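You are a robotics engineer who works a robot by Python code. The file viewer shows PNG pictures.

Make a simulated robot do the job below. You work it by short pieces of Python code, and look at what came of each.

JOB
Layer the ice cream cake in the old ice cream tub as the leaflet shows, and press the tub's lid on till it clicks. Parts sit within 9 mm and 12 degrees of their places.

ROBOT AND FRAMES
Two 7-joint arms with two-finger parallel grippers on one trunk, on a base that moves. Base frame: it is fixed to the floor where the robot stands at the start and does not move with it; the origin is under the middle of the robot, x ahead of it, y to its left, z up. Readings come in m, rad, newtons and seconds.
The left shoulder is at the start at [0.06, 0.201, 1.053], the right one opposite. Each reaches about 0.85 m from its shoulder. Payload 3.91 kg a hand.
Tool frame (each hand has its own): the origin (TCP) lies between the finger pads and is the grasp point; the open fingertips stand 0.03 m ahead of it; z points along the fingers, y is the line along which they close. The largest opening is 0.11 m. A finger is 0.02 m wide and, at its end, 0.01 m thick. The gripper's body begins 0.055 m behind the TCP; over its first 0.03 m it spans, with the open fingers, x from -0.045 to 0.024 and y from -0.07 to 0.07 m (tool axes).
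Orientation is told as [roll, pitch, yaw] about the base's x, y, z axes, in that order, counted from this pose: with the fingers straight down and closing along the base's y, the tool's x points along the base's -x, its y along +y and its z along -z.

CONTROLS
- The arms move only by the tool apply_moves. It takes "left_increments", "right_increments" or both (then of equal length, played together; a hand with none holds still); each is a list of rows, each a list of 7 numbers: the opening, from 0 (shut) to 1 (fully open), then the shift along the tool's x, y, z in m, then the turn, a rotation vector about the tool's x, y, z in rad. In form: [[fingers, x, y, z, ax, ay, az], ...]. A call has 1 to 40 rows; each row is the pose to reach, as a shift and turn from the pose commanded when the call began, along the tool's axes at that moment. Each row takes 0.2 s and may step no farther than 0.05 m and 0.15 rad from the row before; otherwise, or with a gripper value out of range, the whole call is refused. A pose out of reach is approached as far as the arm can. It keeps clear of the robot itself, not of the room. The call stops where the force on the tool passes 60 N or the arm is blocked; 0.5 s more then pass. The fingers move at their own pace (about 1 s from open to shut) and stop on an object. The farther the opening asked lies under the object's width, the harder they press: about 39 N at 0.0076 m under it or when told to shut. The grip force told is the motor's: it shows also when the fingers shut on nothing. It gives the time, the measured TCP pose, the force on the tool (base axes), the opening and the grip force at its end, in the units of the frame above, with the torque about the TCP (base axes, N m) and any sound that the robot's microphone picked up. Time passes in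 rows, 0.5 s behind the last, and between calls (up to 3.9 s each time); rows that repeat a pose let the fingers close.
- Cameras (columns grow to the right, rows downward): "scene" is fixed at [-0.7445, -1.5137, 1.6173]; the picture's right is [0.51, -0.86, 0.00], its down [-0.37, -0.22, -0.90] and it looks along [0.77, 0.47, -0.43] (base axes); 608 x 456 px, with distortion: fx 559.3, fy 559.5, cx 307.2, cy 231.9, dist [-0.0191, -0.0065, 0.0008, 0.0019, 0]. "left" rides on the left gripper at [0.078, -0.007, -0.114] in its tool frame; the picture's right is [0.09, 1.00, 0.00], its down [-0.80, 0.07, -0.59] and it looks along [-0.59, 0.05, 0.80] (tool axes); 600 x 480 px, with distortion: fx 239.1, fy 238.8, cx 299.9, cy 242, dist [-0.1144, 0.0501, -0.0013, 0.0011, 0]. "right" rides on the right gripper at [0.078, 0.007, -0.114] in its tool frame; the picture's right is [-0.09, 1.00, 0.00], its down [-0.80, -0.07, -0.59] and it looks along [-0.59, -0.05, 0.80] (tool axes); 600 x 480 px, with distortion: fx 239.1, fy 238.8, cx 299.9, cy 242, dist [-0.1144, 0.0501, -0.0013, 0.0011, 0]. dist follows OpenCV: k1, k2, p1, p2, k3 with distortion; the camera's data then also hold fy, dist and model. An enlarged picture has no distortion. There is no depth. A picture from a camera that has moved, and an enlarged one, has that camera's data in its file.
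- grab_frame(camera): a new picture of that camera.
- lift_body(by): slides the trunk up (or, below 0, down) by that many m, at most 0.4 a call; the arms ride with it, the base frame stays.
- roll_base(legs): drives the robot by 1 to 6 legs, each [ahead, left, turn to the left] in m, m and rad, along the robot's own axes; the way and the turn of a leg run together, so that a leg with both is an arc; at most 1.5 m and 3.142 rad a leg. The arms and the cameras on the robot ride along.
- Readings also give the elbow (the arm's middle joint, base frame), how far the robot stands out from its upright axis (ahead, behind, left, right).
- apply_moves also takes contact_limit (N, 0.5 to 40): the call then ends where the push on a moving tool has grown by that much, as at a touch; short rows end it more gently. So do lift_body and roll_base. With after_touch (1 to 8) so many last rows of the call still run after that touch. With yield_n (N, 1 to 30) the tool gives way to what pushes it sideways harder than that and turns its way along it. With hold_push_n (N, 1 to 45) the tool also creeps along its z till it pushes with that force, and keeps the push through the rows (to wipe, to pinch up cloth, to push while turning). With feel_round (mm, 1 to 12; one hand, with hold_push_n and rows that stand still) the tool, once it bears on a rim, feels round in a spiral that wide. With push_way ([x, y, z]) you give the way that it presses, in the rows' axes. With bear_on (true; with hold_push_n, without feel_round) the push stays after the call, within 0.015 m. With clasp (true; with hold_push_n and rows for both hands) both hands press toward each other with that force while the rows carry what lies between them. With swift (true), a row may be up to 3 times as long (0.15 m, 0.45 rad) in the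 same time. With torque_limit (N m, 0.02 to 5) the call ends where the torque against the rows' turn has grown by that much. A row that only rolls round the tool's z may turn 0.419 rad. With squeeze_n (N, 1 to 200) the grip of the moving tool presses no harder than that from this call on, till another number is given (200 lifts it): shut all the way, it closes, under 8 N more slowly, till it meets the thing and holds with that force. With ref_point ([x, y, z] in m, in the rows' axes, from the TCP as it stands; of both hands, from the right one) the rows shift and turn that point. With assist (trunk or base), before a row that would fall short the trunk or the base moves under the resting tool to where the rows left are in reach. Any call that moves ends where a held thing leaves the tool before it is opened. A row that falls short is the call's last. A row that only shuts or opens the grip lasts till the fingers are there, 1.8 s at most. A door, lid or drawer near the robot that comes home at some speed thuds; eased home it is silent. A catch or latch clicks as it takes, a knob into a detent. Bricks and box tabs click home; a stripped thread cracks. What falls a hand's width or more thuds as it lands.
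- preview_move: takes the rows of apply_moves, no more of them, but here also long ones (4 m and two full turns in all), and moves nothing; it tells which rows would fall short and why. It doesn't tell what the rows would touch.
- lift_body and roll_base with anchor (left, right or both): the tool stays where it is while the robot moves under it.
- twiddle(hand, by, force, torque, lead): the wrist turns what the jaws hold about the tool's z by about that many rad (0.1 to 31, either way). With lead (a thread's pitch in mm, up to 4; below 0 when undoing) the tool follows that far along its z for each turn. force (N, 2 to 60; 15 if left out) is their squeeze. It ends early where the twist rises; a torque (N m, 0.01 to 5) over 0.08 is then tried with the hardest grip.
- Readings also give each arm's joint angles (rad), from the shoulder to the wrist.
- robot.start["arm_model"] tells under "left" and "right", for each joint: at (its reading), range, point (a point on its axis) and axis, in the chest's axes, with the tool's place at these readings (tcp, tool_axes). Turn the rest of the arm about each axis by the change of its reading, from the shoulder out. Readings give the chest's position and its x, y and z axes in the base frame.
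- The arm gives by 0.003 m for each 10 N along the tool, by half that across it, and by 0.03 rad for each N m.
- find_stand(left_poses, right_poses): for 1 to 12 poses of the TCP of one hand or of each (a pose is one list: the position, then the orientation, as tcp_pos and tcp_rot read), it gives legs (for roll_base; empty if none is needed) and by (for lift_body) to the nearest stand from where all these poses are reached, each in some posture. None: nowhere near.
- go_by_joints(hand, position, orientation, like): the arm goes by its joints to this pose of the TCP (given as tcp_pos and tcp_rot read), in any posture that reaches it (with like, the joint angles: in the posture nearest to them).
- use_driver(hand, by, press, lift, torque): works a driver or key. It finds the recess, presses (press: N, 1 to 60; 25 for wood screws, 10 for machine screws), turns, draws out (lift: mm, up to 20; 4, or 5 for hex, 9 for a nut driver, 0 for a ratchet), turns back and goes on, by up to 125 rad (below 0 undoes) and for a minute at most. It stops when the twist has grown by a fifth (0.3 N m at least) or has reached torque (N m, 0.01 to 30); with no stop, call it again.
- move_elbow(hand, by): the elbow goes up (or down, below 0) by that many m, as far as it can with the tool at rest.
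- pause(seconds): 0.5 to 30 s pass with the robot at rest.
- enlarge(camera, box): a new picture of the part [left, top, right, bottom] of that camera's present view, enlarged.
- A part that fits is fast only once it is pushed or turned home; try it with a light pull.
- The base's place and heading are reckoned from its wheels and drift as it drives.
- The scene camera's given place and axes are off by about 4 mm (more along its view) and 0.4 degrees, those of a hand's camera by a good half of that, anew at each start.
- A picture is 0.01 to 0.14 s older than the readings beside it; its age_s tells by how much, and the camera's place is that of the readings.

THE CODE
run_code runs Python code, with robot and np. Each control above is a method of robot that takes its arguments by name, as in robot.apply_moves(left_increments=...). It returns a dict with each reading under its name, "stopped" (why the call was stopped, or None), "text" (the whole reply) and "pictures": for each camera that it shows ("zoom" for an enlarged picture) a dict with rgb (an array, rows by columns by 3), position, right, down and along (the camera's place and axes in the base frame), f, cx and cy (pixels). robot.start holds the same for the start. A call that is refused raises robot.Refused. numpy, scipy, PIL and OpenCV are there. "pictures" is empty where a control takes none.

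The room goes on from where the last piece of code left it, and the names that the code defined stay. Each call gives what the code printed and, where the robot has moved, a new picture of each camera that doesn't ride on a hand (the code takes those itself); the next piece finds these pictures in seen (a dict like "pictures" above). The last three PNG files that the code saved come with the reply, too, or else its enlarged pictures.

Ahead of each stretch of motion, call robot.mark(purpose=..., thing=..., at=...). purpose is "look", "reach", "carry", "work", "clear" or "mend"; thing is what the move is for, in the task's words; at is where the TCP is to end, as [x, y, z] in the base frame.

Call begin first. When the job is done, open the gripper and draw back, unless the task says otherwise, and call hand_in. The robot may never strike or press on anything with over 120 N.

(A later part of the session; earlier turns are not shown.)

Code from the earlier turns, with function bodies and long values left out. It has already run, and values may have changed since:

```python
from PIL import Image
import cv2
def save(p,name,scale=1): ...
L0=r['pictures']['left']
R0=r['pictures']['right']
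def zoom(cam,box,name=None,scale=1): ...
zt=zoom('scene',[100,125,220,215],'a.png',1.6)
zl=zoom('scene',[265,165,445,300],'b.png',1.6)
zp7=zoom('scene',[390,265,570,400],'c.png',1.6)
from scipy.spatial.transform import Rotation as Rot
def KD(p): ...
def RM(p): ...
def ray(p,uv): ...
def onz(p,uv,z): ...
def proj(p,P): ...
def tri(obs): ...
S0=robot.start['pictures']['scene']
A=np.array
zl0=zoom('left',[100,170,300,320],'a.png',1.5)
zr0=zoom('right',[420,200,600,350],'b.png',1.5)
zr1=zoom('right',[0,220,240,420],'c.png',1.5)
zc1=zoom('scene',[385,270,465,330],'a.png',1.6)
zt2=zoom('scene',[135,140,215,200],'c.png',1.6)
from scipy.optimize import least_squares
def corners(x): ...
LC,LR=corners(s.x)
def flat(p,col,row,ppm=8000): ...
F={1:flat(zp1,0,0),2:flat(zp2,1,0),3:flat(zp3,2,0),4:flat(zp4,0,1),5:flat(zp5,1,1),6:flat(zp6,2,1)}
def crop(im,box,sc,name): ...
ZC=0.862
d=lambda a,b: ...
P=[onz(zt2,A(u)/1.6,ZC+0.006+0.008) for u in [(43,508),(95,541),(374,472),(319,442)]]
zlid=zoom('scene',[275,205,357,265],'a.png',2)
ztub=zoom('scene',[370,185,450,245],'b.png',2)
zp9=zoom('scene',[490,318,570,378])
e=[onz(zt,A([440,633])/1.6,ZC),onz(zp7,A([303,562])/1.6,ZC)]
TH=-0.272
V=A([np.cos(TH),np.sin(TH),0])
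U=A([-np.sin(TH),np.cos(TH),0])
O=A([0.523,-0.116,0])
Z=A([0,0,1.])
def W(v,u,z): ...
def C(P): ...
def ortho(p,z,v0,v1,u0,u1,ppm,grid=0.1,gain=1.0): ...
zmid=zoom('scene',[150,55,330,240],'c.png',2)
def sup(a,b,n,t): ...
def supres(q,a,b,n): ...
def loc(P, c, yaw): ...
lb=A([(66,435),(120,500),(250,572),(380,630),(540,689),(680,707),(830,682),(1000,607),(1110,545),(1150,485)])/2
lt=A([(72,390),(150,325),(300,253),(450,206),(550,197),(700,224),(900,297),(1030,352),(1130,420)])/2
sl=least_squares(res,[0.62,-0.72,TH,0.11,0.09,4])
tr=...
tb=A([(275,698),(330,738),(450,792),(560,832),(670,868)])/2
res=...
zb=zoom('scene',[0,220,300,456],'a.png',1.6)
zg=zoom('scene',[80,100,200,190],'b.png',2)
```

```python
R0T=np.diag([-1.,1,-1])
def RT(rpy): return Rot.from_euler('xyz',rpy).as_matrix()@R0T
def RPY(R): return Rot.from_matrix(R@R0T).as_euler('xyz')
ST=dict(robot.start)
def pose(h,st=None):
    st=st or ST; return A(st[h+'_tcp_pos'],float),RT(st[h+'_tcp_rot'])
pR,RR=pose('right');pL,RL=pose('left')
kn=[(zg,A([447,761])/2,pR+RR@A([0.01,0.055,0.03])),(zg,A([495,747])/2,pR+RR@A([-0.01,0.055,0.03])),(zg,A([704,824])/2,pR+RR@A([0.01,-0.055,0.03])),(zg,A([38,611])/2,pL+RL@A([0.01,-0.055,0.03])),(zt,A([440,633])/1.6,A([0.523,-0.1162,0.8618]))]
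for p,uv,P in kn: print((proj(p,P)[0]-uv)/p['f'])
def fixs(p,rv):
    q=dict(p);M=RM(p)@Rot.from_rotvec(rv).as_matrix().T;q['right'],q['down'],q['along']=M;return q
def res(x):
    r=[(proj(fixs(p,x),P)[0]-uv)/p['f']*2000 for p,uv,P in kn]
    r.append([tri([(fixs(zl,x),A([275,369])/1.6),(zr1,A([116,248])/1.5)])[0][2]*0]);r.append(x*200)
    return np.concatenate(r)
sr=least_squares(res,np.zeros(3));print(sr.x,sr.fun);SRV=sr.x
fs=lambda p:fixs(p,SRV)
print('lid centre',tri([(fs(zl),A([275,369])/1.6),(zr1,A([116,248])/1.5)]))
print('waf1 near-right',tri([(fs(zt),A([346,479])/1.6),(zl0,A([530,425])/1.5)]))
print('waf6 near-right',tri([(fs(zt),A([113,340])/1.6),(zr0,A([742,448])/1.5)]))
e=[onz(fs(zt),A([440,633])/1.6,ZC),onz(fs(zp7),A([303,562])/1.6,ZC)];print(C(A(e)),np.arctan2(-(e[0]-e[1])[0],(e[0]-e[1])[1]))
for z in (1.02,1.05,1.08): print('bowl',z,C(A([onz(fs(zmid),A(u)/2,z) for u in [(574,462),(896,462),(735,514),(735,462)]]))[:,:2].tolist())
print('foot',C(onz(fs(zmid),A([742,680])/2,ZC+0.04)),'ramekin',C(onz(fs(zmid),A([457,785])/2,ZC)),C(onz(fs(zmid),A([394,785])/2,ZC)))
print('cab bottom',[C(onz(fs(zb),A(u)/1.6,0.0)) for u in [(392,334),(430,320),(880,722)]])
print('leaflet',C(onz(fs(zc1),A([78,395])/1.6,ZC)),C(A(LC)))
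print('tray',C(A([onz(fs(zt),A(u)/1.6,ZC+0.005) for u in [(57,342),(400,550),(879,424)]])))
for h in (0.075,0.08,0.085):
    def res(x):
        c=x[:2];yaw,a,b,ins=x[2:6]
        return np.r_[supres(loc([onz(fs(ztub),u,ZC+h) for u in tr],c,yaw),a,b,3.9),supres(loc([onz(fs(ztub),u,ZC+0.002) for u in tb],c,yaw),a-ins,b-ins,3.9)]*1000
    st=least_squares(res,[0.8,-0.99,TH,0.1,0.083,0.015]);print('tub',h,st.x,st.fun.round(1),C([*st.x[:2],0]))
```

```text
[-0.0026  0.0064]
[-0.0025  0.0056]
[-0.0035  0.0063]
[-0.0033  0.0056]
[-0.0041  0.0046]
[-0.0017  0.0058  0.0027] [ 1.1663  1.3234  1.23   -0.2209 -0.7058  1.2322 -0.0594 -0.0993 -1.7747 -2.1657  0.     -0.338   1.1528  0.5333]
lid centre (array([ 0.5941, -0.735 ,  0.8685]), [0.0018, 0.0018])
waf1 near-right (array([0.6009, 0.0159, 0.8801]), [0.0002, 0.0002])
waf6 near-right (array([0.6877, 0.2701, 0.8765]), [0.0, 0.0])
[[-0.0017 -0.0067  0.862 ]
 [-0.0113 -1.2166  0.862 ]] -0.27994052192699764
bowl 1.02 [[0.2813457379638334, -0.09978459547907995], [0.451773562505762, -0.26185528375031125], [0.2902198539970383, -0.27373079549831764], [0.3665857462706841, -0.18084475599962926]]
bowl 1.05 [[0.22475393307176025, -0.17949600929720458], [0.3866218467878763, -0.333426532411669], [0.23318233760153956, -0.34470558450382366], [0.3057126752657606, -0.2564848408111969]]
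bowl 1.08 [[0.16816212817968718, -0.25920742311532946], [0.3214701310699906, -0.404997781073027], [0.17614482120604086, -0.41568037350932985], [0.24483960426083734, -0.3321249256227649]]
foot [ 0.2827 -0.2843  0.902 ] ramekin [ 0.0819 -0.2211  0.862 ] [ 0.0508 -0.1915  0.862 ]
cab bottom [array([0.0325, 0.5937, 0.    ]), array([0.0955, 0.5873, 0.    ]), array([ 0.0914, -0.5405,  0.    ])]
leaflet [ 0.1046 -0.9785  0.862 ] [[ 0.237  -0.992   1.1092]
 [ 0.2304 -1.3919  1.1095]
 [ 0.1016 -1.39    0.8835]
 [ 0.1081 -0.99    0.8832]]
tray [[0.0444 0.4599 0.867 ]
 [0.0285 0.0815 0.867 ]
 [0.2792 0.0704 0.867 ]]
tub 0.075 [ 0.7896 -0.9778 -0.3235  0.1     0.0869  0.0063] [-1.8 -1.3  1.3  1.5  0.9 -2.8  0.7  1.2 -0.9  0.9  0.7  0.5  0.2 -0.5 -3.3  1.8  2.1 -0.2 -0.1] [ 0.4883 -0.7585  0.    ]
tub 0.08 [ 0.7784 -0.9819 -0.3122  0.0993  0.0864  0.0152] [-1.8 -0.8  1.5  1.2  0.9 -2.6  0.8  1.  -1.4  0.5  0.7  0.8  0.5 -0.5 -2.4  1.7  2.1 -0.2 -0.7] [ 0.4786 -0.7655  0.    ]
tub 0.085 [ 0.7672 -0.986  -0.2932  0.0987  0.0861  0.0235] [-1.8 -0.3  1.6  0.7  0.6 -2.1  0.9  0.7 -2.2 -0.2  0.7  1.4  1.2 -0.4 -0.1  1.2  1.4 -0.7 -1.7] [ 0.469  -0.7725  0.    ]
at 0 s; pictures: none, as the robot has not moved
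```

```python
TH=-0.28
V=A([np.cos(TH),np.sin(TH),0]);U=A([-np.sin(TH),np.cos(TH),0])
def RC(yaw=0,fwd=0,left=0):
    # tool down, yawed from the counter's heading; fingers then leaned into the counter (fwd) / to the left
    return Rot.from_rotvec(V*left).as_matrix()@Rot.from_rotvec(-U*fwd).as_matrix()@RT([0,0,TH+yaw])
AM=robot.start['arm_model']
def fk(h,q):
    m=AM[h];R=np.eye(3);t=np.zeros(3);pts=[]
    for i in range(7):
        p=A(m['point'][i]);a=A(m['axis'][i]);pts.append(R@p+t)
        Ri=Rot.from_rotvec(a/np.linalg.norm(a)*(q[i]-m['at'][i])).as_matrix()
        t=t+R@(p-Ri@p);R=R@Ri
    return R@A(m['tcp'])+t,R@A(m['tool_axes']).T,A(pts)
def ik(h,P,R,chest,head,q0=None):
    m=AM[h];Rc=Rot.from_euler('z',head).as_matrix();p=Rc.T@(P-chest);Rr=Rc.T@R
    q0=A(m['at'] if q0 is None else q0);lo,hi=A(m['range']).T
    def f(q):
        a,b,_=fk(h,q);return np.r_[(a-p)*10,Rot.from_matrix(b@Rr.T).as_rotvec()*2,(q-q0)*0.01]
    s_=least_squares(f,np.clip(q0,lo+.03,hi-.03),bounds=(lo+.02,hi-.02));_,_,pts=fk(h,s_.x)
    return s_.x,np.linalg.norm(s_.fun[:3])/10,chest+Rc@pts[3]
GR={'left':1.0,'right':1.0}
def upd(r,show=True):
    global ST
    ST={**ST,**{k:v for k,v in r.items() if k!='pictures'}}
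    if show:
        print('t',ST['t'],'stopped',r['stopped'],'base',C([*ST['robot x, y, heading'][:2],0])[:2],round(ST['robot x, y, heading'][2]-TH,4),'chest z',ST['chest position'][2],{k:v for k,v in r.items() if k not in robot.start})
        for h in ('left','right'):
            p,R=pose(h);print(' ',h,C(p),'rot',RPY(Rot.from_euler('z',-TH).as_matrix()@R).round(3),'w',ST[h+'_width'],'g',ST[h+'_grasp_force'],'F',ST[h+'_force'],'T',ST[h+'_wrist_torque'],'elb',C(ST[h+'_elbow']).round(2))
    return r
def dense(h,keys,blend):
    p0,R0_=pose(h);K=[np.r_[p0,np.zeros(3),GR[h]]]
    for p,R,g in keys:
        K.append(np.r_[K[-1][:3] if p is None else p,K[-1][3:6] if R is None else Rot.from_matrix(R0_.T@R).as_rotvec(),K[-1][6] if g is None else g/0.11])
    K=A(K);out=[K[0]]
    for i in range(1,len(K)-1):
        a,b,c=K[i-1],K[i],K[i+1];la=np.linalg.norm((b-a)[:3])+1e-9;lc=np.linalg.norm((c-b)[:3])+1e-9
        s0=b+(a-b)*min(0.5,blend/la);s1=b+(c-b)*min(0.5,blend/lc)
        for t in np.linspace(0,1,9): out.append((1-t)**2*s0+2*t*(1-t)*b+t*t*s1)
    out.append(K[-1]);return A(out),p0,R0_
def cost(D,vs,ws):
    d_=np.diff(D,axis=0);return np.r_[0,np.cumsum(np.maximum(np.maximum(np.linalg.norm(d_[:,:3],axis=1)/vs,np.linalg.norm(d_[:,3:6],axis=1)/ws),np.abs(d_[:,6])/0.25)+1e-9)]
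def prof(L,ramp):
    n=max(1,int(np.ceil(L)))
    while True:
        i=np.arange(n);w=np.minimum(1,np.minimum(i+1,n-i)/(ramp+1))
        if w.sum()>=L: return np.cumsum(w)/w.sum()
        n+=1
def plan(left=None,right=None,vs=0.045,ws=0.135,blend=0.04,ramp=2,hold=0):
    Ds={h:dense(h,k,blend) for h,k in (('left',left),('right',right)) if k}
    Ss={h:cost(D[0],vs,ws) for h,D in Ds.items()}
    pr=prof(max(S[-1] for S in Ss.values()),ramp);out={}
    for h,(D,p0,R0_) in Ds.items():
        X=np.stack([np.interp(pr*Ss[h][-1],Ss[h],D[:,j]) for j in range(7)],1)
        rows=np.c_[np.clip(X[:,6],0,1),(X[:,:3]-p0)@R0_,X[:,3:6]].tolist();out[h+'_increments']=rows+[rows[-1]]*hold
    return out
def run(pl,show=True,**kw):
    r=robot.apply_moves(**pl,**kw)
    for k,v in pl.items(): GR[k.split('_')[0]]=v[-1][0]
    return upd(r,show or bool(r['stopped']))
def move(left=None,right=None,vs=0.045,ws=0.135,blend=0.04,ramp=2,hold=0,show=True,**kw):
    return run(plan(left,right,vs,ws,blend,ramp,hold),show,**kw)
def grip(h,w,show=True,**kw):
    return run({h+'_increments':[[w/0.11,0,0,0,0,0,0]]},show,**kw)
def legs_to(*targets):
    x,y,th=ST['robot x, y, heading'];out=[]
    for v,u,hd in targets:
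        P=W(v,u,0);dth=TH+hd-th;d_=Rot.from_euler('z',-(th+dth/2)).as_matrix()@(P-A([x,y,0]))/np.sinc(dth/2/np.pi)
        out.append([float(d_[0]),float(d_[1]),float(dth)]);x,y,th=P[0],P[1],TH+hd
    return out
def mark(purpose,thing,at): robot.mark(purpose=purpose,thing=thing,at=[round(float(a),4) for a in at])
def grab(cam,name=None,scale=1.5):
    p=robot.grab_frame(camera=cam)['pictures'][cam]
    if name: save(p,name,scale)
    return p
ch=W(-0.28,-0.60,1.052)
for yaw in (np.pi/2,-np.pi/2):
    for v,z in ((0.38,1.08),(0.395,0.935)):
        q,e,el=ik('right',W(v,-0.77,z),RC(yaw,0.18),ch,TH);print(yaw,v,z,q,round(e,4),C(el))
ch=W(-0.33,-0.03,1.052)
for v,u,z,yaw in ((0.22,0.44,0.9,0),(0.22,0.44,1.02,0),(0.09,0.44,0.9,0),(0.125,-0.08,0.9,0),(0.16,-0.035,0.9,np.pi/2),(0.16,-0.035,0.9,-np.pi/2),(0.16,-0.035,1.03,-np.pi/2)):
    q,e,el=ik('left',W(v,u,z),RC(yaw),ch,TH);print(v,u,z,q,round(e,4),C(el))
print(legs_to((-0.44,-0.60,0)))
```

```text
1.5707963267948966 0.38 1.08 [-0.0982  0.9029  0.2599  0.7024 -0.5862  1.4714 -1.3148] 0.0 [ 0.0421 -0.8486  1.2583]
1.5707963267948966 0.395 0.935 [ 0.0118  1.0422  0.2706  0.8904 -0.6592  1.1569 -1.2393] 0.0 [ 0.07   -0.8629  1.2118]
-1.5707963267948966 0.38 1.08 [-0.2363  0.8962 -0.1382  0.7025 -0.2643  1.4228  1.7185] 0.0 [ 0.0346 -0.8155  1.2723]
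-1.5707963267948966 0.395 0.935 [-0.1842  1.0365 -0.2051  0.8905 -0.2086  1.0794  1.7168] 0.0 [ 0.0641 -0.8101  1.2328]
0.22 0.44 0.9 [ 0.4095  0.8168 -0.0707  1.0503 -0.2904  1.136  -0.3491] 0.0 [-0.0459  0.3431  1.2363]
0.22 0.44 1.02 [ 0.3302  0.6966 -0.0953  0.8949 -0.2643  1.4192 -0.3763] 0.0 [-0.0668  0.3266  1.272 ]
0.09 0.44 0.9 [ 0.4549  0.5007 -0.1656  1.5995 -0.2771  0.8682 -0.4316] 0.0 [-0.1263  0.3403  1.3065]
0.125 -0.08 0.9 [-0.6074  0.9314 -0.0569  1.5148 -0.3133  0.9149  0.7885] 0.0 [-0.0493  0.0954  1.2952]
0.16 -0.035 0.9 [-0.7355  0.9663 -0.441   1.4752  0.0566  0.9074  1.9773] 0.0 [-0.0658  0.0623  1.2971]
0.16 -0.035 0.9 [-0.2951  0.9317  0.2514  1.4753 -0.6142  1.0165 -0.7069] 0.0 [-0.0124  0.1667  1.2691]
0.16 -0.035 1.03 [-0.3737  0.7567  0.2714  1.3279 -0.4895  1.3194 -0.7959] 0.0 [-0.056   0.1764  1.3125]
[[0.009468025431337197, -0.5750391158543873, -0.28300000000000003]]
at 0 s; pictures: none, as the robot has not moved
```

```python
mark('reach','ice cream tub',W(0.395,-0.77,0.935))
r=upd(robot.roll_base(legs=legs_to((-0.43,-0.60,0))));print(r['text'])
L1=grab('left','a.png');R1=grab('right','b.png')
```

```text
t 3.6 stopped None base [-0.4319 -0.6033] 0.002 chest z 1.0522 {}
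  left [-0.0077 -0.4662  1.0439] rot [-0.001  0.001  0.003] w 0.1102 g 0.1 F [0.4, 0.1, 0.1] T [0.03, -0.01, -0.03] elb [-0.27 -0.33  1.37]
  right [-0.0351 -0.8071  1.0417] rot [-0.001  0.001  0.003] w 0.1098 g 0.0 F [-0.4, -1.0, 0.1] T [0.01, 0.01, 0.01] elb [-0.3  -0.91  1.37]
t: 3.6
left_tcp_pos: [0.3868, -0.5619, 1.0439]
left_tcp_rot: [-0.001, 0.001, -0.277]
left_force: [0.4, 0.1, 0.1]
left_wrist_torque: [0.03, -0.01, -0.03]
left_width: 0.1102
left_grasp_force: 0.1
left_joint angles: [-0.394, 0.344, -0.066, 1.745, -0.332, 1.189, 0.475]
left_elbow: [0.1757, -0.3638, 1.366]
right_tcp_pos: [0.2662, -0.882, 1.0417]
right_tcp_rot: [-0.001, 0.001, -0.277]
right_force: [-0.4, -1.0, 0.1]
right_wrist_torque: [0.01, 0.01, 0.01]
right_width: 0.1098
right_grasp_force: 0.0
right_joint angles: [-0.105, 0.195, 0.096, 1.869, -0.391, 1.18, 0.368]
right_elbow: [-0.0223, -0.9093, 1.3685]
trunk travel left (down, up): [-0.497, 0.093]
robot x, y, heading: [-0.0588, -0.5765, -0.278]
stands out: [0.475, 0.287, 0.337, 0.378]
chest position: [-0.0559, -0.5777, 1.0522]
chest axes: [[0.9619, -0.2734, -0.0015], [0.2734, 0.9619, 0.0004], [0.0014, -0.0008, 1.0]]
at 4 s; pictures: scene, a.png, b.png
```

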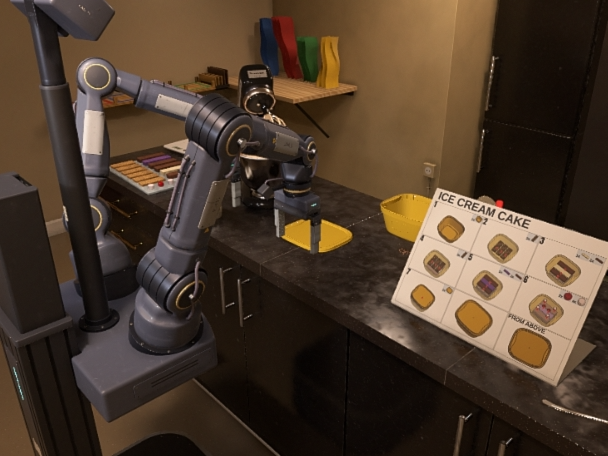

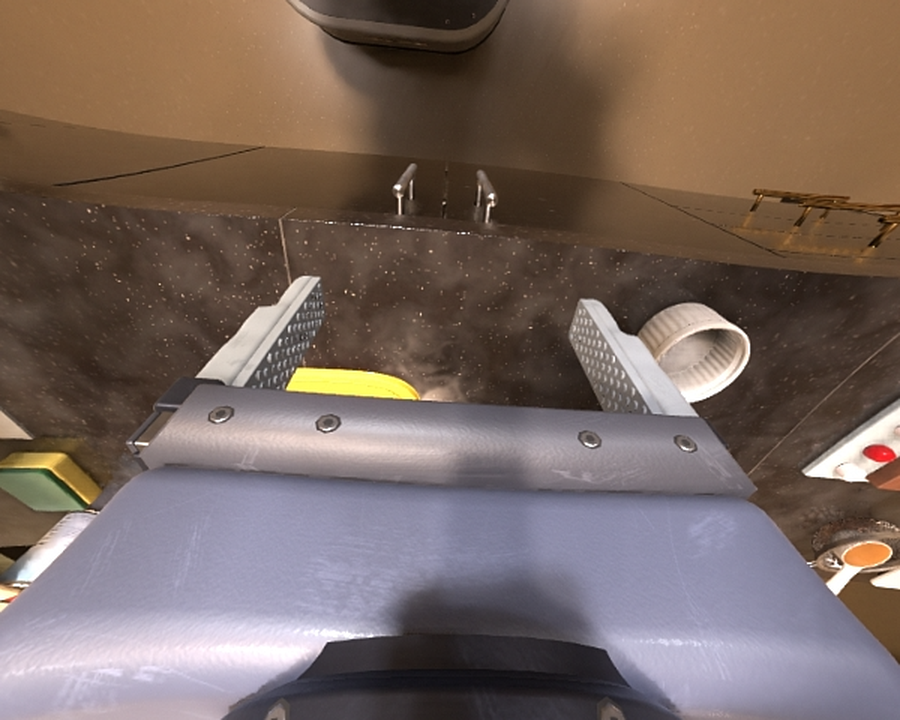

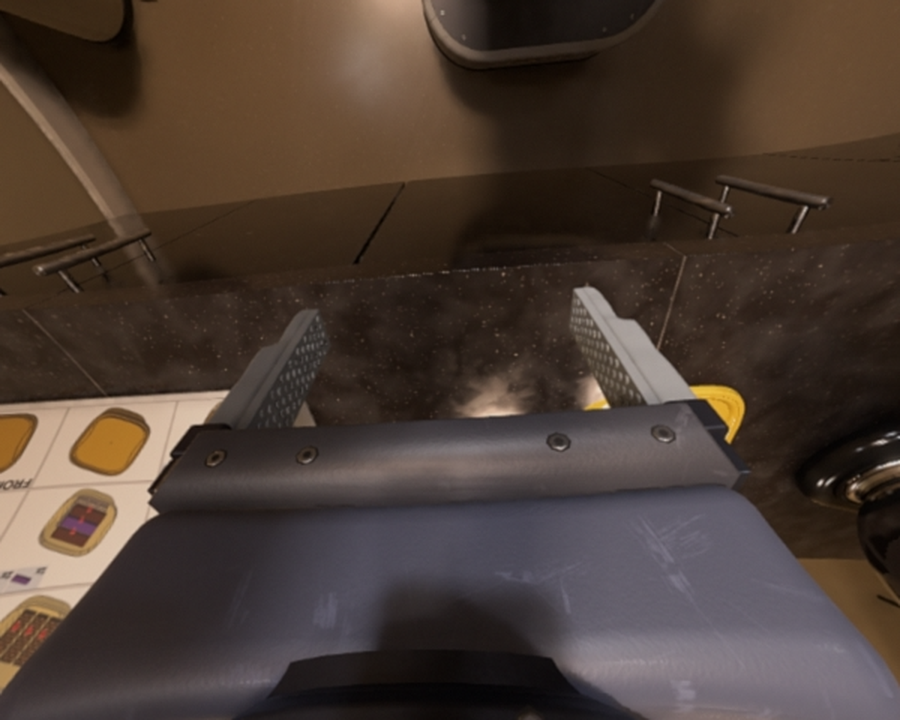

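```python
X,e=tri([(L1,A([281,219])/1.5),(R1,A([686,256])/1.5)]);print(C(X),e, 'scene',C(onz(fs(zb),A([820,133])/1.6,ZC)))
print('edge',C(A([onz(L1,A(u)/1.5,ZC) for u in [(281,219),(500,235),(880,277)]])),C(onz(R1,A([22,311])/1.5,ZC)))
print('handle',C(tri([(L1,A([398,191])/1.5),(R1,A([727,211])/1.5)])[0]),C(tri([(L1,A([400,214])/1.5),(R1,A([710,238])/1.5)])[0]))
print('sponge',C(A([onz(L1,A(u)/1.5,ZC) for u in [(65,453),(102,493)]])),'bottle',C(onz(L1,A([90,513])/1.5,ZC)))
print('ramekin',C(A([onz(L1,A(u)/1.5,ZC+0.052) for u in [(750,347),(720,325),(705,402)]])),'tray',C(onz(L1,A([803,472])/1.5,ZC+0.005)))
ztr=zoom('scene',[102,132,212,204],'a.png',2)
```

```text
[ 0.0031 -0.603   0.8614] [0.0019, 0.0019] scene [-0.0007 -0.5995  0.862 ]
edge [[ 0.001  -0.6022  0.862 ]
 [-0.     -0.4229  0.862 ]
 [ 0.0025 -0.0711  0.862 ]] [ 0.0051 -1.2239  0.862 ]
handle [-0.0092 -0.5169  0.7776] [ 0.0196 -0.5164  0.7646]
sponge [[ 0.3341 -0.9623  0.862 ]
 [ 0.4309 -0.9639  0.862 ]] bottle [ 0.4921 -1.0122  0.862 ]
ramekin [[ 0.0555 -0.1982  0.914 ]
 [ 0.0372 -0.2378  0.914 ]
 [ 0.1206 -0.2051  0.914 ]] tray [0.2779 0.0637 0.867 ]
at 4 s; pictures: a.png
```

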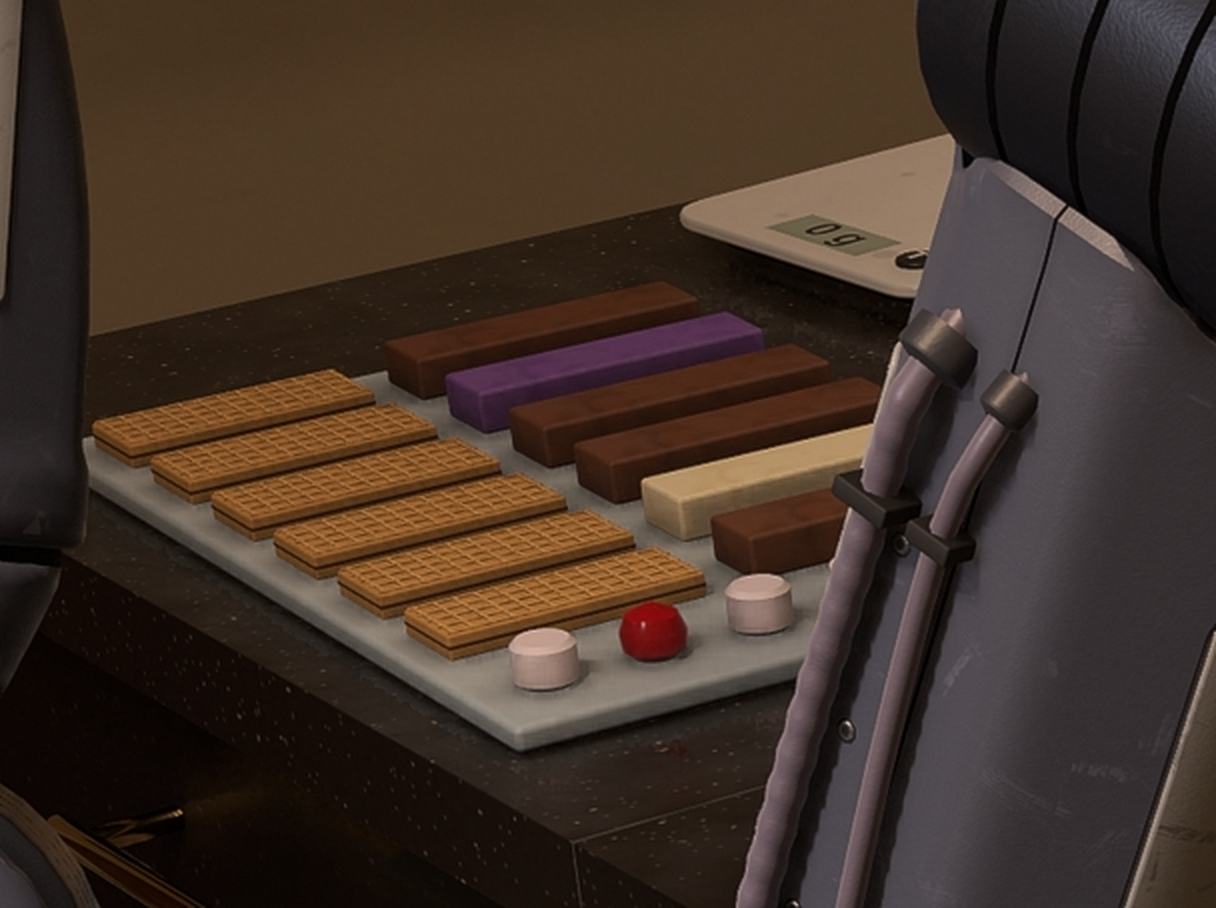

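```python
r=upd(robot.roll_base(legs=[[0.147,0,0]]))
L2=grab('left','a.png')
pl=plan(right=[(W(0.385,-0.77,1.06),RC(np.pi/2,0.17),0.04)])
print(robot.preview_move(**pl)['text'])
```

```text
t 5.3 stopped None base [-0.2872 -0.6006] -0.003 chest z 1.0535 {}
  left [ 0.1409 -0.4679  1.0435] rot [-0.001  0.001  0.001] w 0.1102 g 0.1 F [0.9, 0.1, -0.2] T [0.03, -0.01, -0.02] elb [-0.12 -0.33  1.37]
  right [ 0.1122 -0.8083  1.0409] rot [-0.001  0.002  0.001] w 0.1098 g 0.1 F [0.3, -0.1, -0.6] T [0.01, -0.03, -0.01] elb [-0.16 -0.91  1.37]
every row is in reach
at 5 s; pictures: scene, a.png
```

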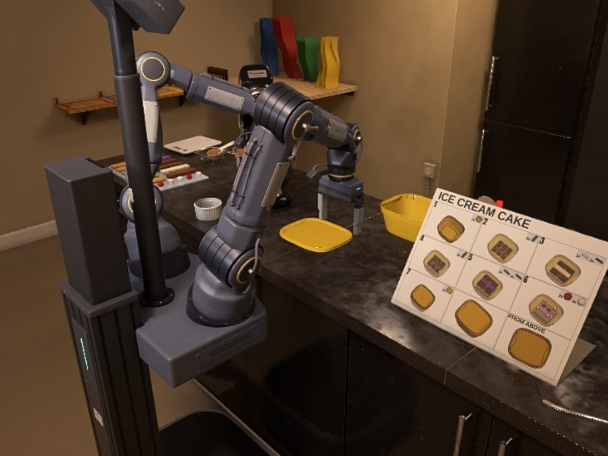

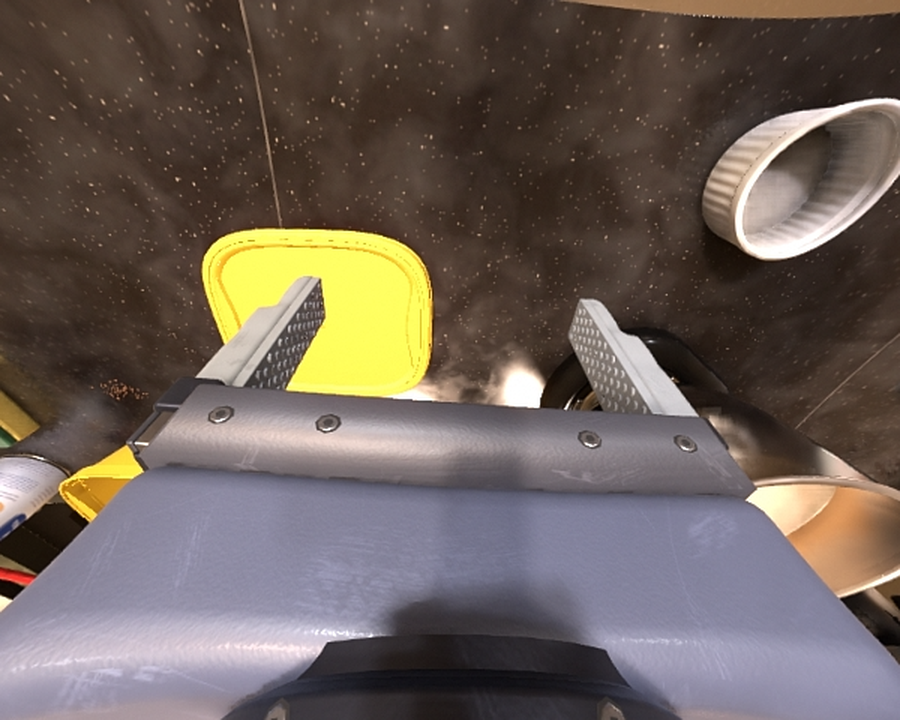

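```python
zL2=zoom('left',[110,130,310,290],'c.png',1.6)
r=run(pl)
R2=grab('right','a.png')
zR2=zoom('right',[90,40,390,280],'b.png',2)
```

```text
t 9.6 stopped None base [-0.2874 -0.6005] -0.003 chest z 1.0535 {"right joints allow a turn about the tool's z of": [4.538, -1.745]}
  left [ 0.1409 -0.4664  1.0442] rot [-0.001  0.001  0.001] w 0.1102 g 0.1 F [-0.1, -0.4, 0.2] T [0.04, -0.01, 0.03] elb [-0.12 -0.33  1.37]
  right [ 0.3842 -0.7689  1.0625] rot [-0.167 -0.003  1.572] w 0.039 g 0.1 F [-0.6, 0.5, -0.2] T [0.05, 0.0, -0.01] elb [ 0.05 -0.85  1.25]
at 10 s; pictures: scene, c.png, a.png, b.png
```

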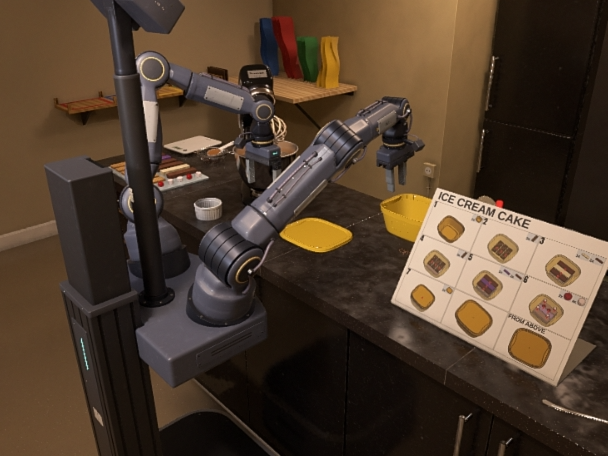

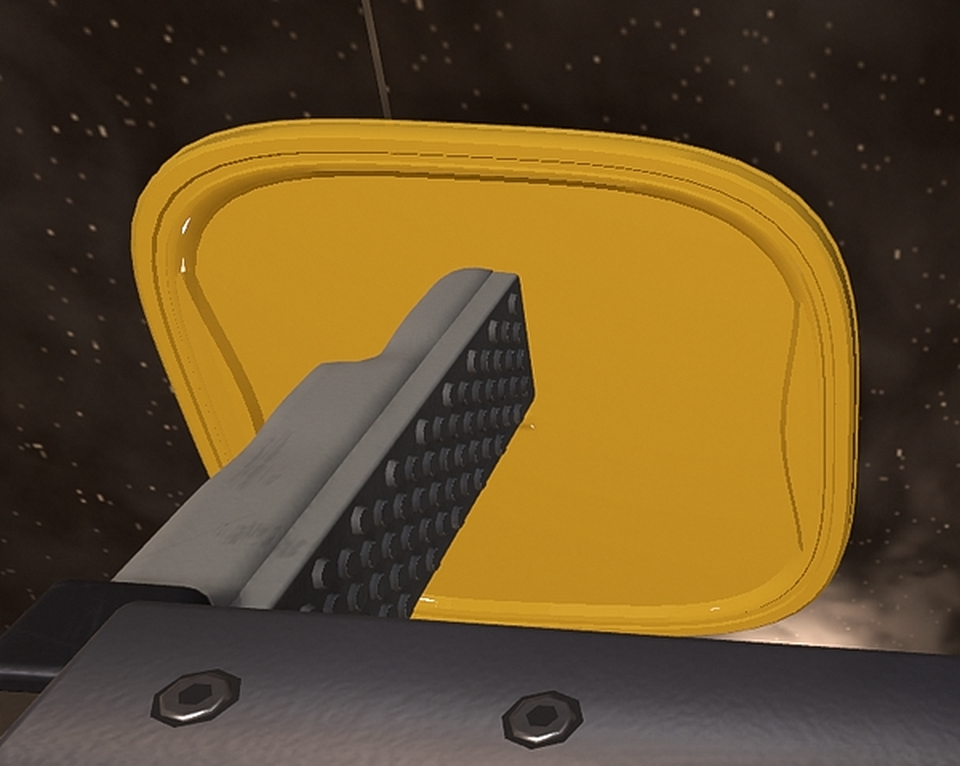

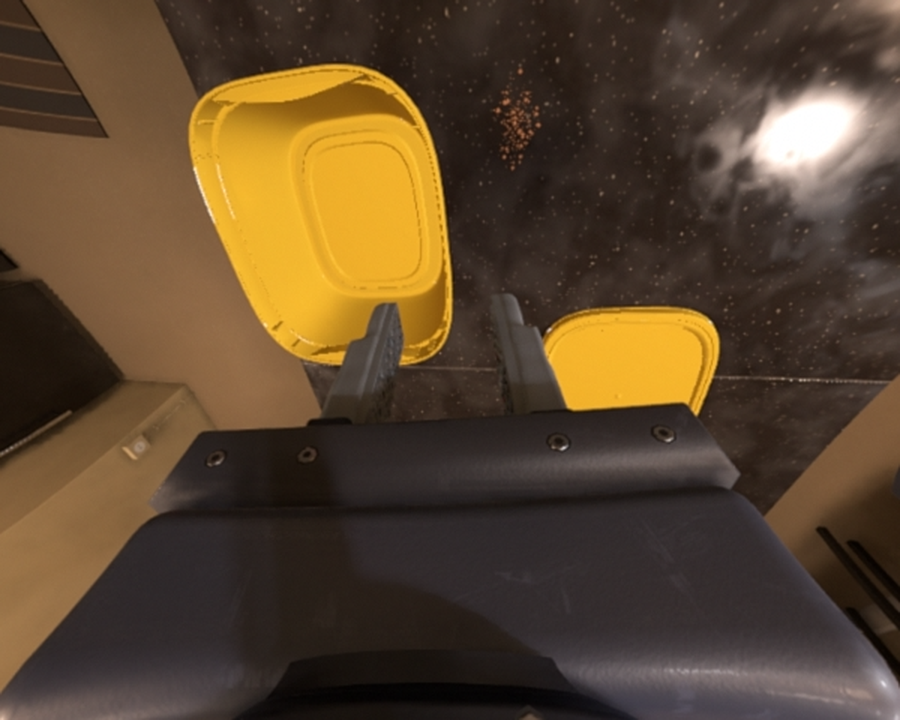

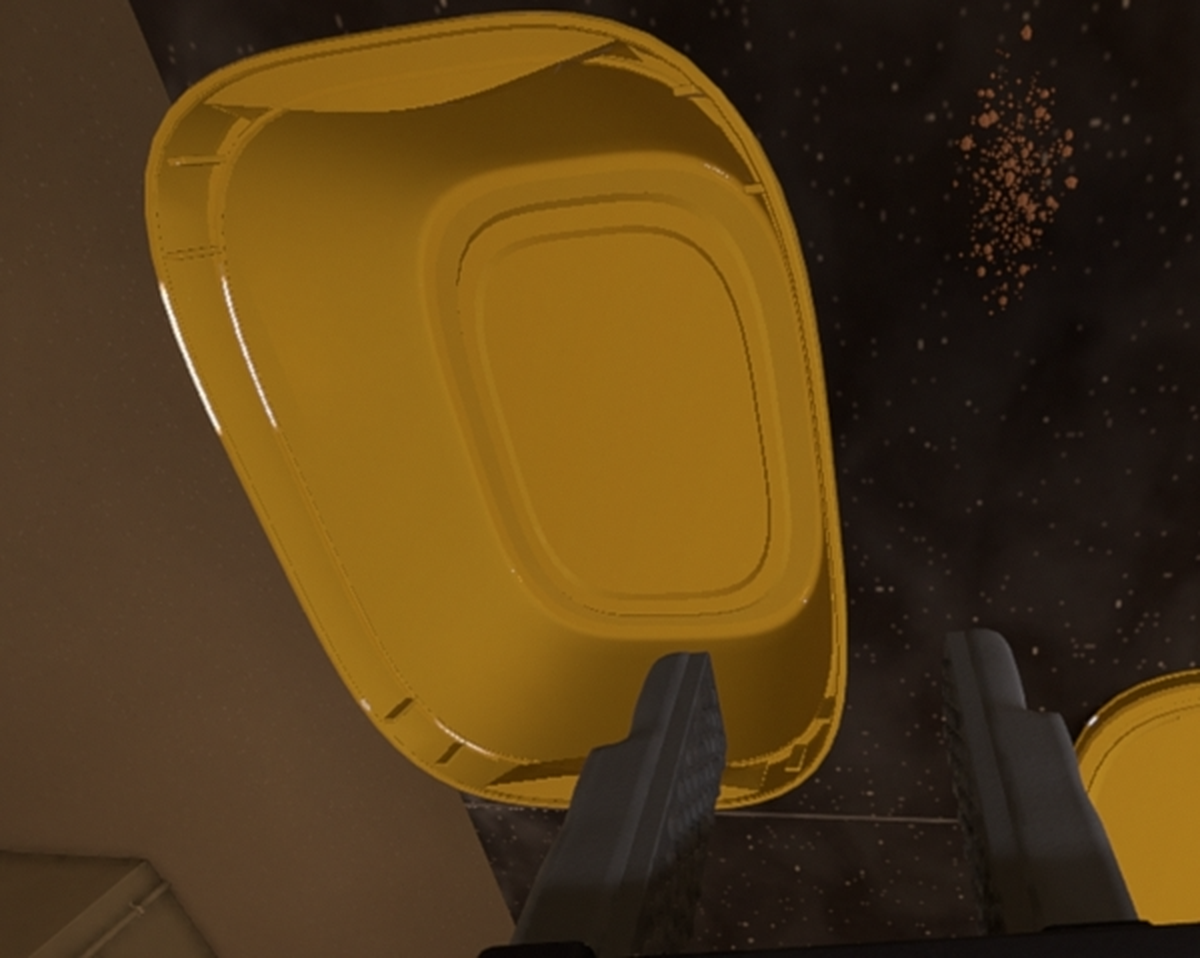

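```python
def ymask(p):
    hsv=cv2.cvtColor(cv2.GaussianBlur(np.asarray(p['rgb']).astype(np.uint8),(3,3),0),cv2.COLOR_RGB2HSV)
    return ((hsv[...,0]>=16)&(hsv[...,0]<=32)&(hsv[...,1]>175)&(hsv[...,2]>75)).astype(np.uint8)
def ycont(p,seed):
    m=cv2.morphologyEx(ymask(p),cv2.MORPH_CLOSE,np.ones((5,5),np.uint8))
    cs,_=cv2.findContours(m,cv2.RETR_EXTERNAL,cv2.CHAIN_APPROX_NONE);cs=[c for c in cs if len(c)>200]
    c=max(cs,key=lambda c:cv2.pointPolygonTest(cv2.convexHull(c),(float(seed[0]),float(seed[1])),True));hull=cv2.convexHull(c)
    H,Wd=m.shape
    return A([q for q in c[:,0] if cv2.pointPolygonTest(hull,(float(q[0]),float(q[1])),True)<1.5 and 2<q[0]<Wd-3 and 2<q[1]<H-3],float)
def onzs(p,uvs,z):
    K,D=KD(p);n=cv2.undistortPointsIter(A(uvs,float).reshape(-1,1,2),K,D,None,None,(3,100,1e-9))[:,0]
    d_=np.c_[n,np.ones(len(n))]@RM(p);o=A(p['position']);return o+d_*((z-o[2])/d_[:,2])[:,None]
c2=ycont(zR2,(280,200))
def res(x):
    c=x[:2];yaw,a,b,n,h=x[2:7]
    return np.r_[supres(loc(onzs(zR2,c2[::8],h),c,yaw),a,b,n),supres(loc(onzs(fs(ztub),tr,h),c,yaw),a,b,n)]*1000
st=least_squares(res,[0.78,-0.98,TH,0.1,0.085,3.9,0.942],loss='soft_l1');print(st.x,C([*st.x[:2],0]),st.fun.round(1))
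TUB0=st.x.copy()
ring=A([(640,227),(700,247),(738,300),(760,410),(771,520),(760,570),(715,592),(640,597),(575,585),(535,530),(500,410),(481,300),(495,255),(560,235)])/2
flo=A([(660,153),(560,163),(470,180),(425,230),(425,330),(465,460),(515,572),(590,632),(700,637),(770,630),(808,598)])/2
for nm,pts in (('ring',ring),('floor',flo)):
  for z in (0.864,0.868,0.872):
    s2=least_squares(lambda x:supres(loc(onzs(zR2,pts,z),x[:2],TUB0[2]),x[2],x[3],3.9),[0.78,-0.98,0.07,0.05]);print(nm,z,C([*s2.x[:2],0]),s2.x[2:])
step=A([(212,200),(225,280),(275,425),(350,600),(420,705),(480,750)])/2
print('step',[loc(onzs(zR2,step,z),TUB0,TUB0[2]).round(4).tolist() for z in (TUB0[6]-0.015,)])
print('lid dot',C(tri([(zL2,A([527,427])/1.6),(R2,A([619,397])/1.5),(fs(zlid),A([602,432])/2)])[0]))
Image.fromarray(ortho(zR2,TUB0[6],0.36,0.6,-0.9,-0.64,3500,0.02,1.3)).save('a.png')
Image.fromarray(ortho(zL2,ZC+0.011,0.12,0.36,-0.71,-0.45,3500,0.02,1.1)).save('b.png')
```

```text
[ 0.7862 -0.9917 -0.2715  0.1064  0.0897  3.6373  0.9381] [ 0.4949 -0.7689  0.    ] [ 0.3  0.1  0.2  0.2  0.2 -0.1 -0.1 -0.   0.1  0.1 -0.1  0.  -0.2 -0.1 -0.3 -0.  -0.1 -0.  -0.1 -0.4 -0.3 -0.2 -0.3 -0.1 -0.1  0.   0.2  0.3  0.2
  0.5 -0.1  0.   0.5 -0.2 -0.1  0.4  0.3  0.2  0.1  0.1 -0.  -0.1 -0.1 -0.2 -0.2 -0.1  0.1 -0.3  0.2  0.2 -0.4  0.1  0.5  0.5  0.7  0.9  0.1 -1.1
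  0.4 -0.2 -0.4 -0.2 -0.7 -0.5 -0.5 -0.8 -1.2 -0.8 -1.  -0.8 -0.8 -0.3 -0.5 -0.1 -0.6 -0.2 -0.3 -0.2  0.  -0.3  0.1 -0.1  0.3  0.2  0.1 -0.1  0.4
  0.3  0.2  0.1 -0.  -0.1 -0.1 -0.1 -0.1 -0.   0.1  0.3  0.   0.4  0.3  0.3  0.4  0.6  0.4  0.4  0.1  0.   0.1  0.  -0.1 -0.  -0.2  0.1 -0.1 -0.1
 -0.  -0.1  0.1  0.1  0.   0.1 -0.   0.3  5.4  7.2  7.9  6.3  5.1 -2.2 -3.1 -4.1  1.7 -0.2  0.6  1.4 -0.7 -6.8]
ring 0.864 [ 0.4908 -0.7711  0.    ] [0.0601 0.0473]
ring 0.868 [ 0.4891 -0.7721  0.    ] [0.0594 0.0467]
ring 0.872 [ 0.4874 -0.7731  0.    ] [0.0586 0.0461]
floor 0.864 [ 0.4909 -0.7715  0.    ] [0.0777 0.0652]
floor 0.868 [ 0.4892 -0.7725  0.    ] [0.0767 0.0644]
floor 0.872 [ 0.4875 -0.7734  0.    ] [0.0757 0.0635]
step [[[-0.0808, 0.0715], [-0.063, 0.078], [-0.0253, 0.0826], [0.0311, 0.0838], [0.0721, 0.0744], [0.0915, 0.0574]]]
lid dot [ 0.2433 -0.575   0.8673]
at 10 s; pictures: a.png, b.png
```

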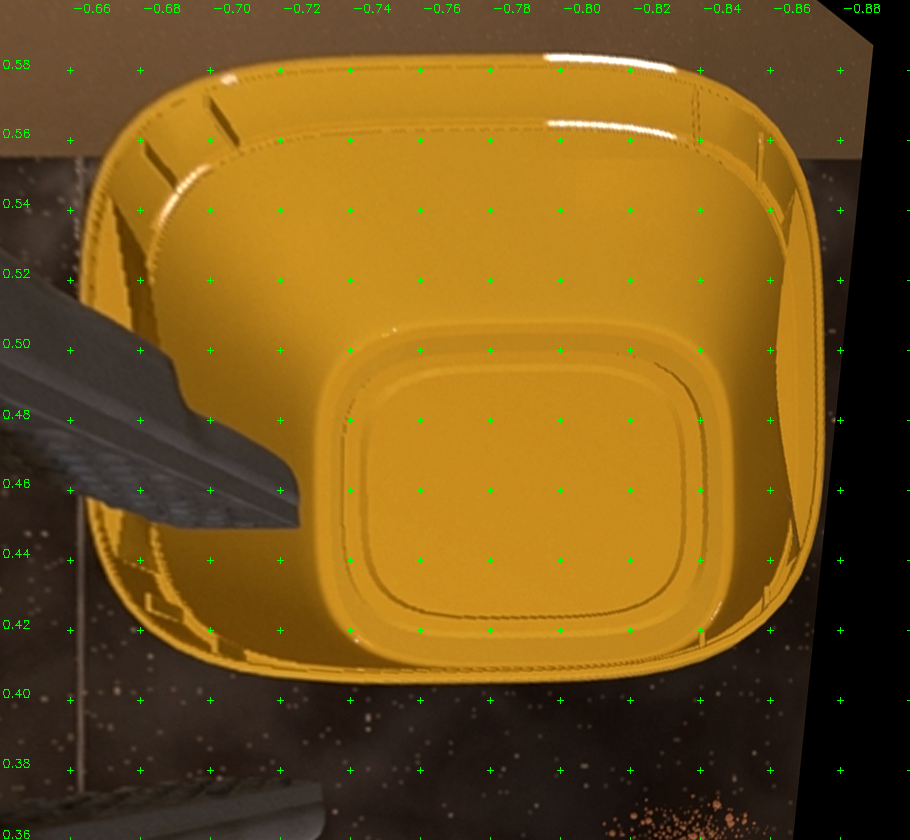

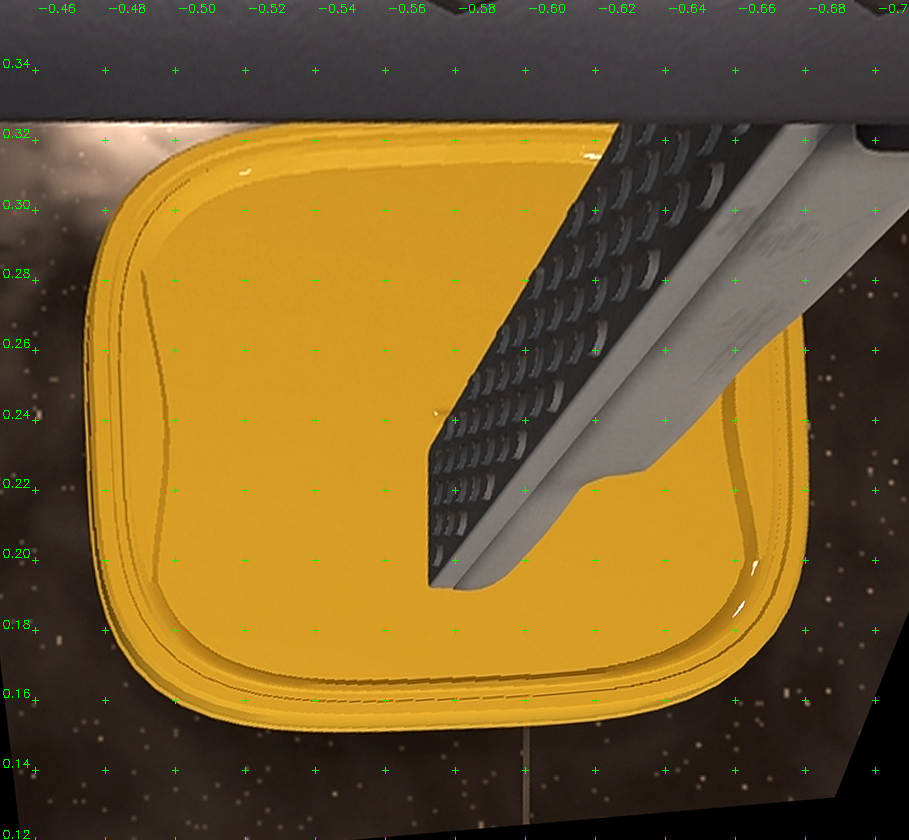

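```python
print('lid dot',tri([(zL2,A([527,427])/1.6),(R2,A([619,397])/1.5),(fs(zlid),A([602,432])/2)])[1],[C(onz(p,u,0.867)) for p,u in [(zL2,A([527,427])/1.6),(R2,A([619,397])/1.5),(fs(zlid),A([602,432])/2),(zr1,A([116,248])/1.5)]])
def overlay(p,curves,name,sc=2,gain=1.0,pts=()):
    im=cv2.resize(np.clip(np.asarray(p['rgb'])*gain,0,255).astype(np.uint8),None,fx=sc,fy=sc,interpolation=cv2.INTER_CUBIC)
    cols=[(0,255,0),(0,200,255),(255,0,255),(255,255,255)]
    for i,Pq in enumerate(curves):
        uv=(proj(p,Pq)+0.5)*sc-0.5;cv2.polylines(im,[np.round(uv*8).astype(np.int32)],True,cols[i%4],1,cv2.LINE_AA,3)
    for Pq in pts:
        uv=(proj(p,Pq)[0]+0.5)*sc-0.5;cv2.drawMarker(im,(int(round(uv[0])),int(round(uv[1]))),(0,255,255),0,9,1)
    if name: Image.fromarray(im).save(name)
    return im
def tips(h):
    p,R=pose(h);w=ST[h+'_width']/2
    return [A([p+R@A([x,s_*y,0.03]) for x,y in ((0.01,w),(-0.01,w),(-0.01,w+0.01),(0.01,w+0.01))]) for s_ in (1,-1)]
def unloc(q,c,yaw,z):
    q=np.atleast_2d(q);return np.c_[c[:2]+q[:,:1]*A([-np.sin(yaw),np.cos(yaw)])+q[:,1:2]*A([np.cos(yaw),np.sin(yaw)]),np.full(len(q),z)]
tt=np.linspace(0,2*np.pi,120)
zs=zoom('scene',[365,165,465,240])
def fitrim(p,c,a=0.100,b=0.0843,n=3.65,x0=None,z=None):
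    def res(x): return supres(loc(onzs(p,c,x[3] if z is None else z),x[:2],x[2]),a,b,n)*1000
    s_=least_squares(res,x0,loss='cauchy',f_scale=1.0);return s_.x,float(np.median(np.abs(s_.fun)))
x,e=fitrim(zR2,c2,x0=[*TUB0[:3],0.945]);print(x,C([*x[:2],0]),e)
overlay(fs(zs),tips('right')+[unloc(sup(0.1,0.0843,3.65,tt),x,x[2],x[3])],'a.png',gain=1.3)
overlay(zR2,tips('right')+[unloc(sup(0.1,0.0843,3.65,tt),x,x[2],x[3])],'b.png',gain=1.3);
```

```text
lid dot [0.0034, 0.0016, 0.0041] [array([ 0.2463, -0.578 ,  0.867 ]), array([ 0.2448, -0.5748,  0.867 ]), array([ 0.2384, -0.5747,  0.867 ]), array([ 0.2448, -0.5797,  0.867 ])]
[ 0.7769 -0.9941 -0.2738  0.9521] [ 0.4867 -0.7737  0.    ] 0.19790198686138413
at 10 s; pictures: a.png, b.png
```

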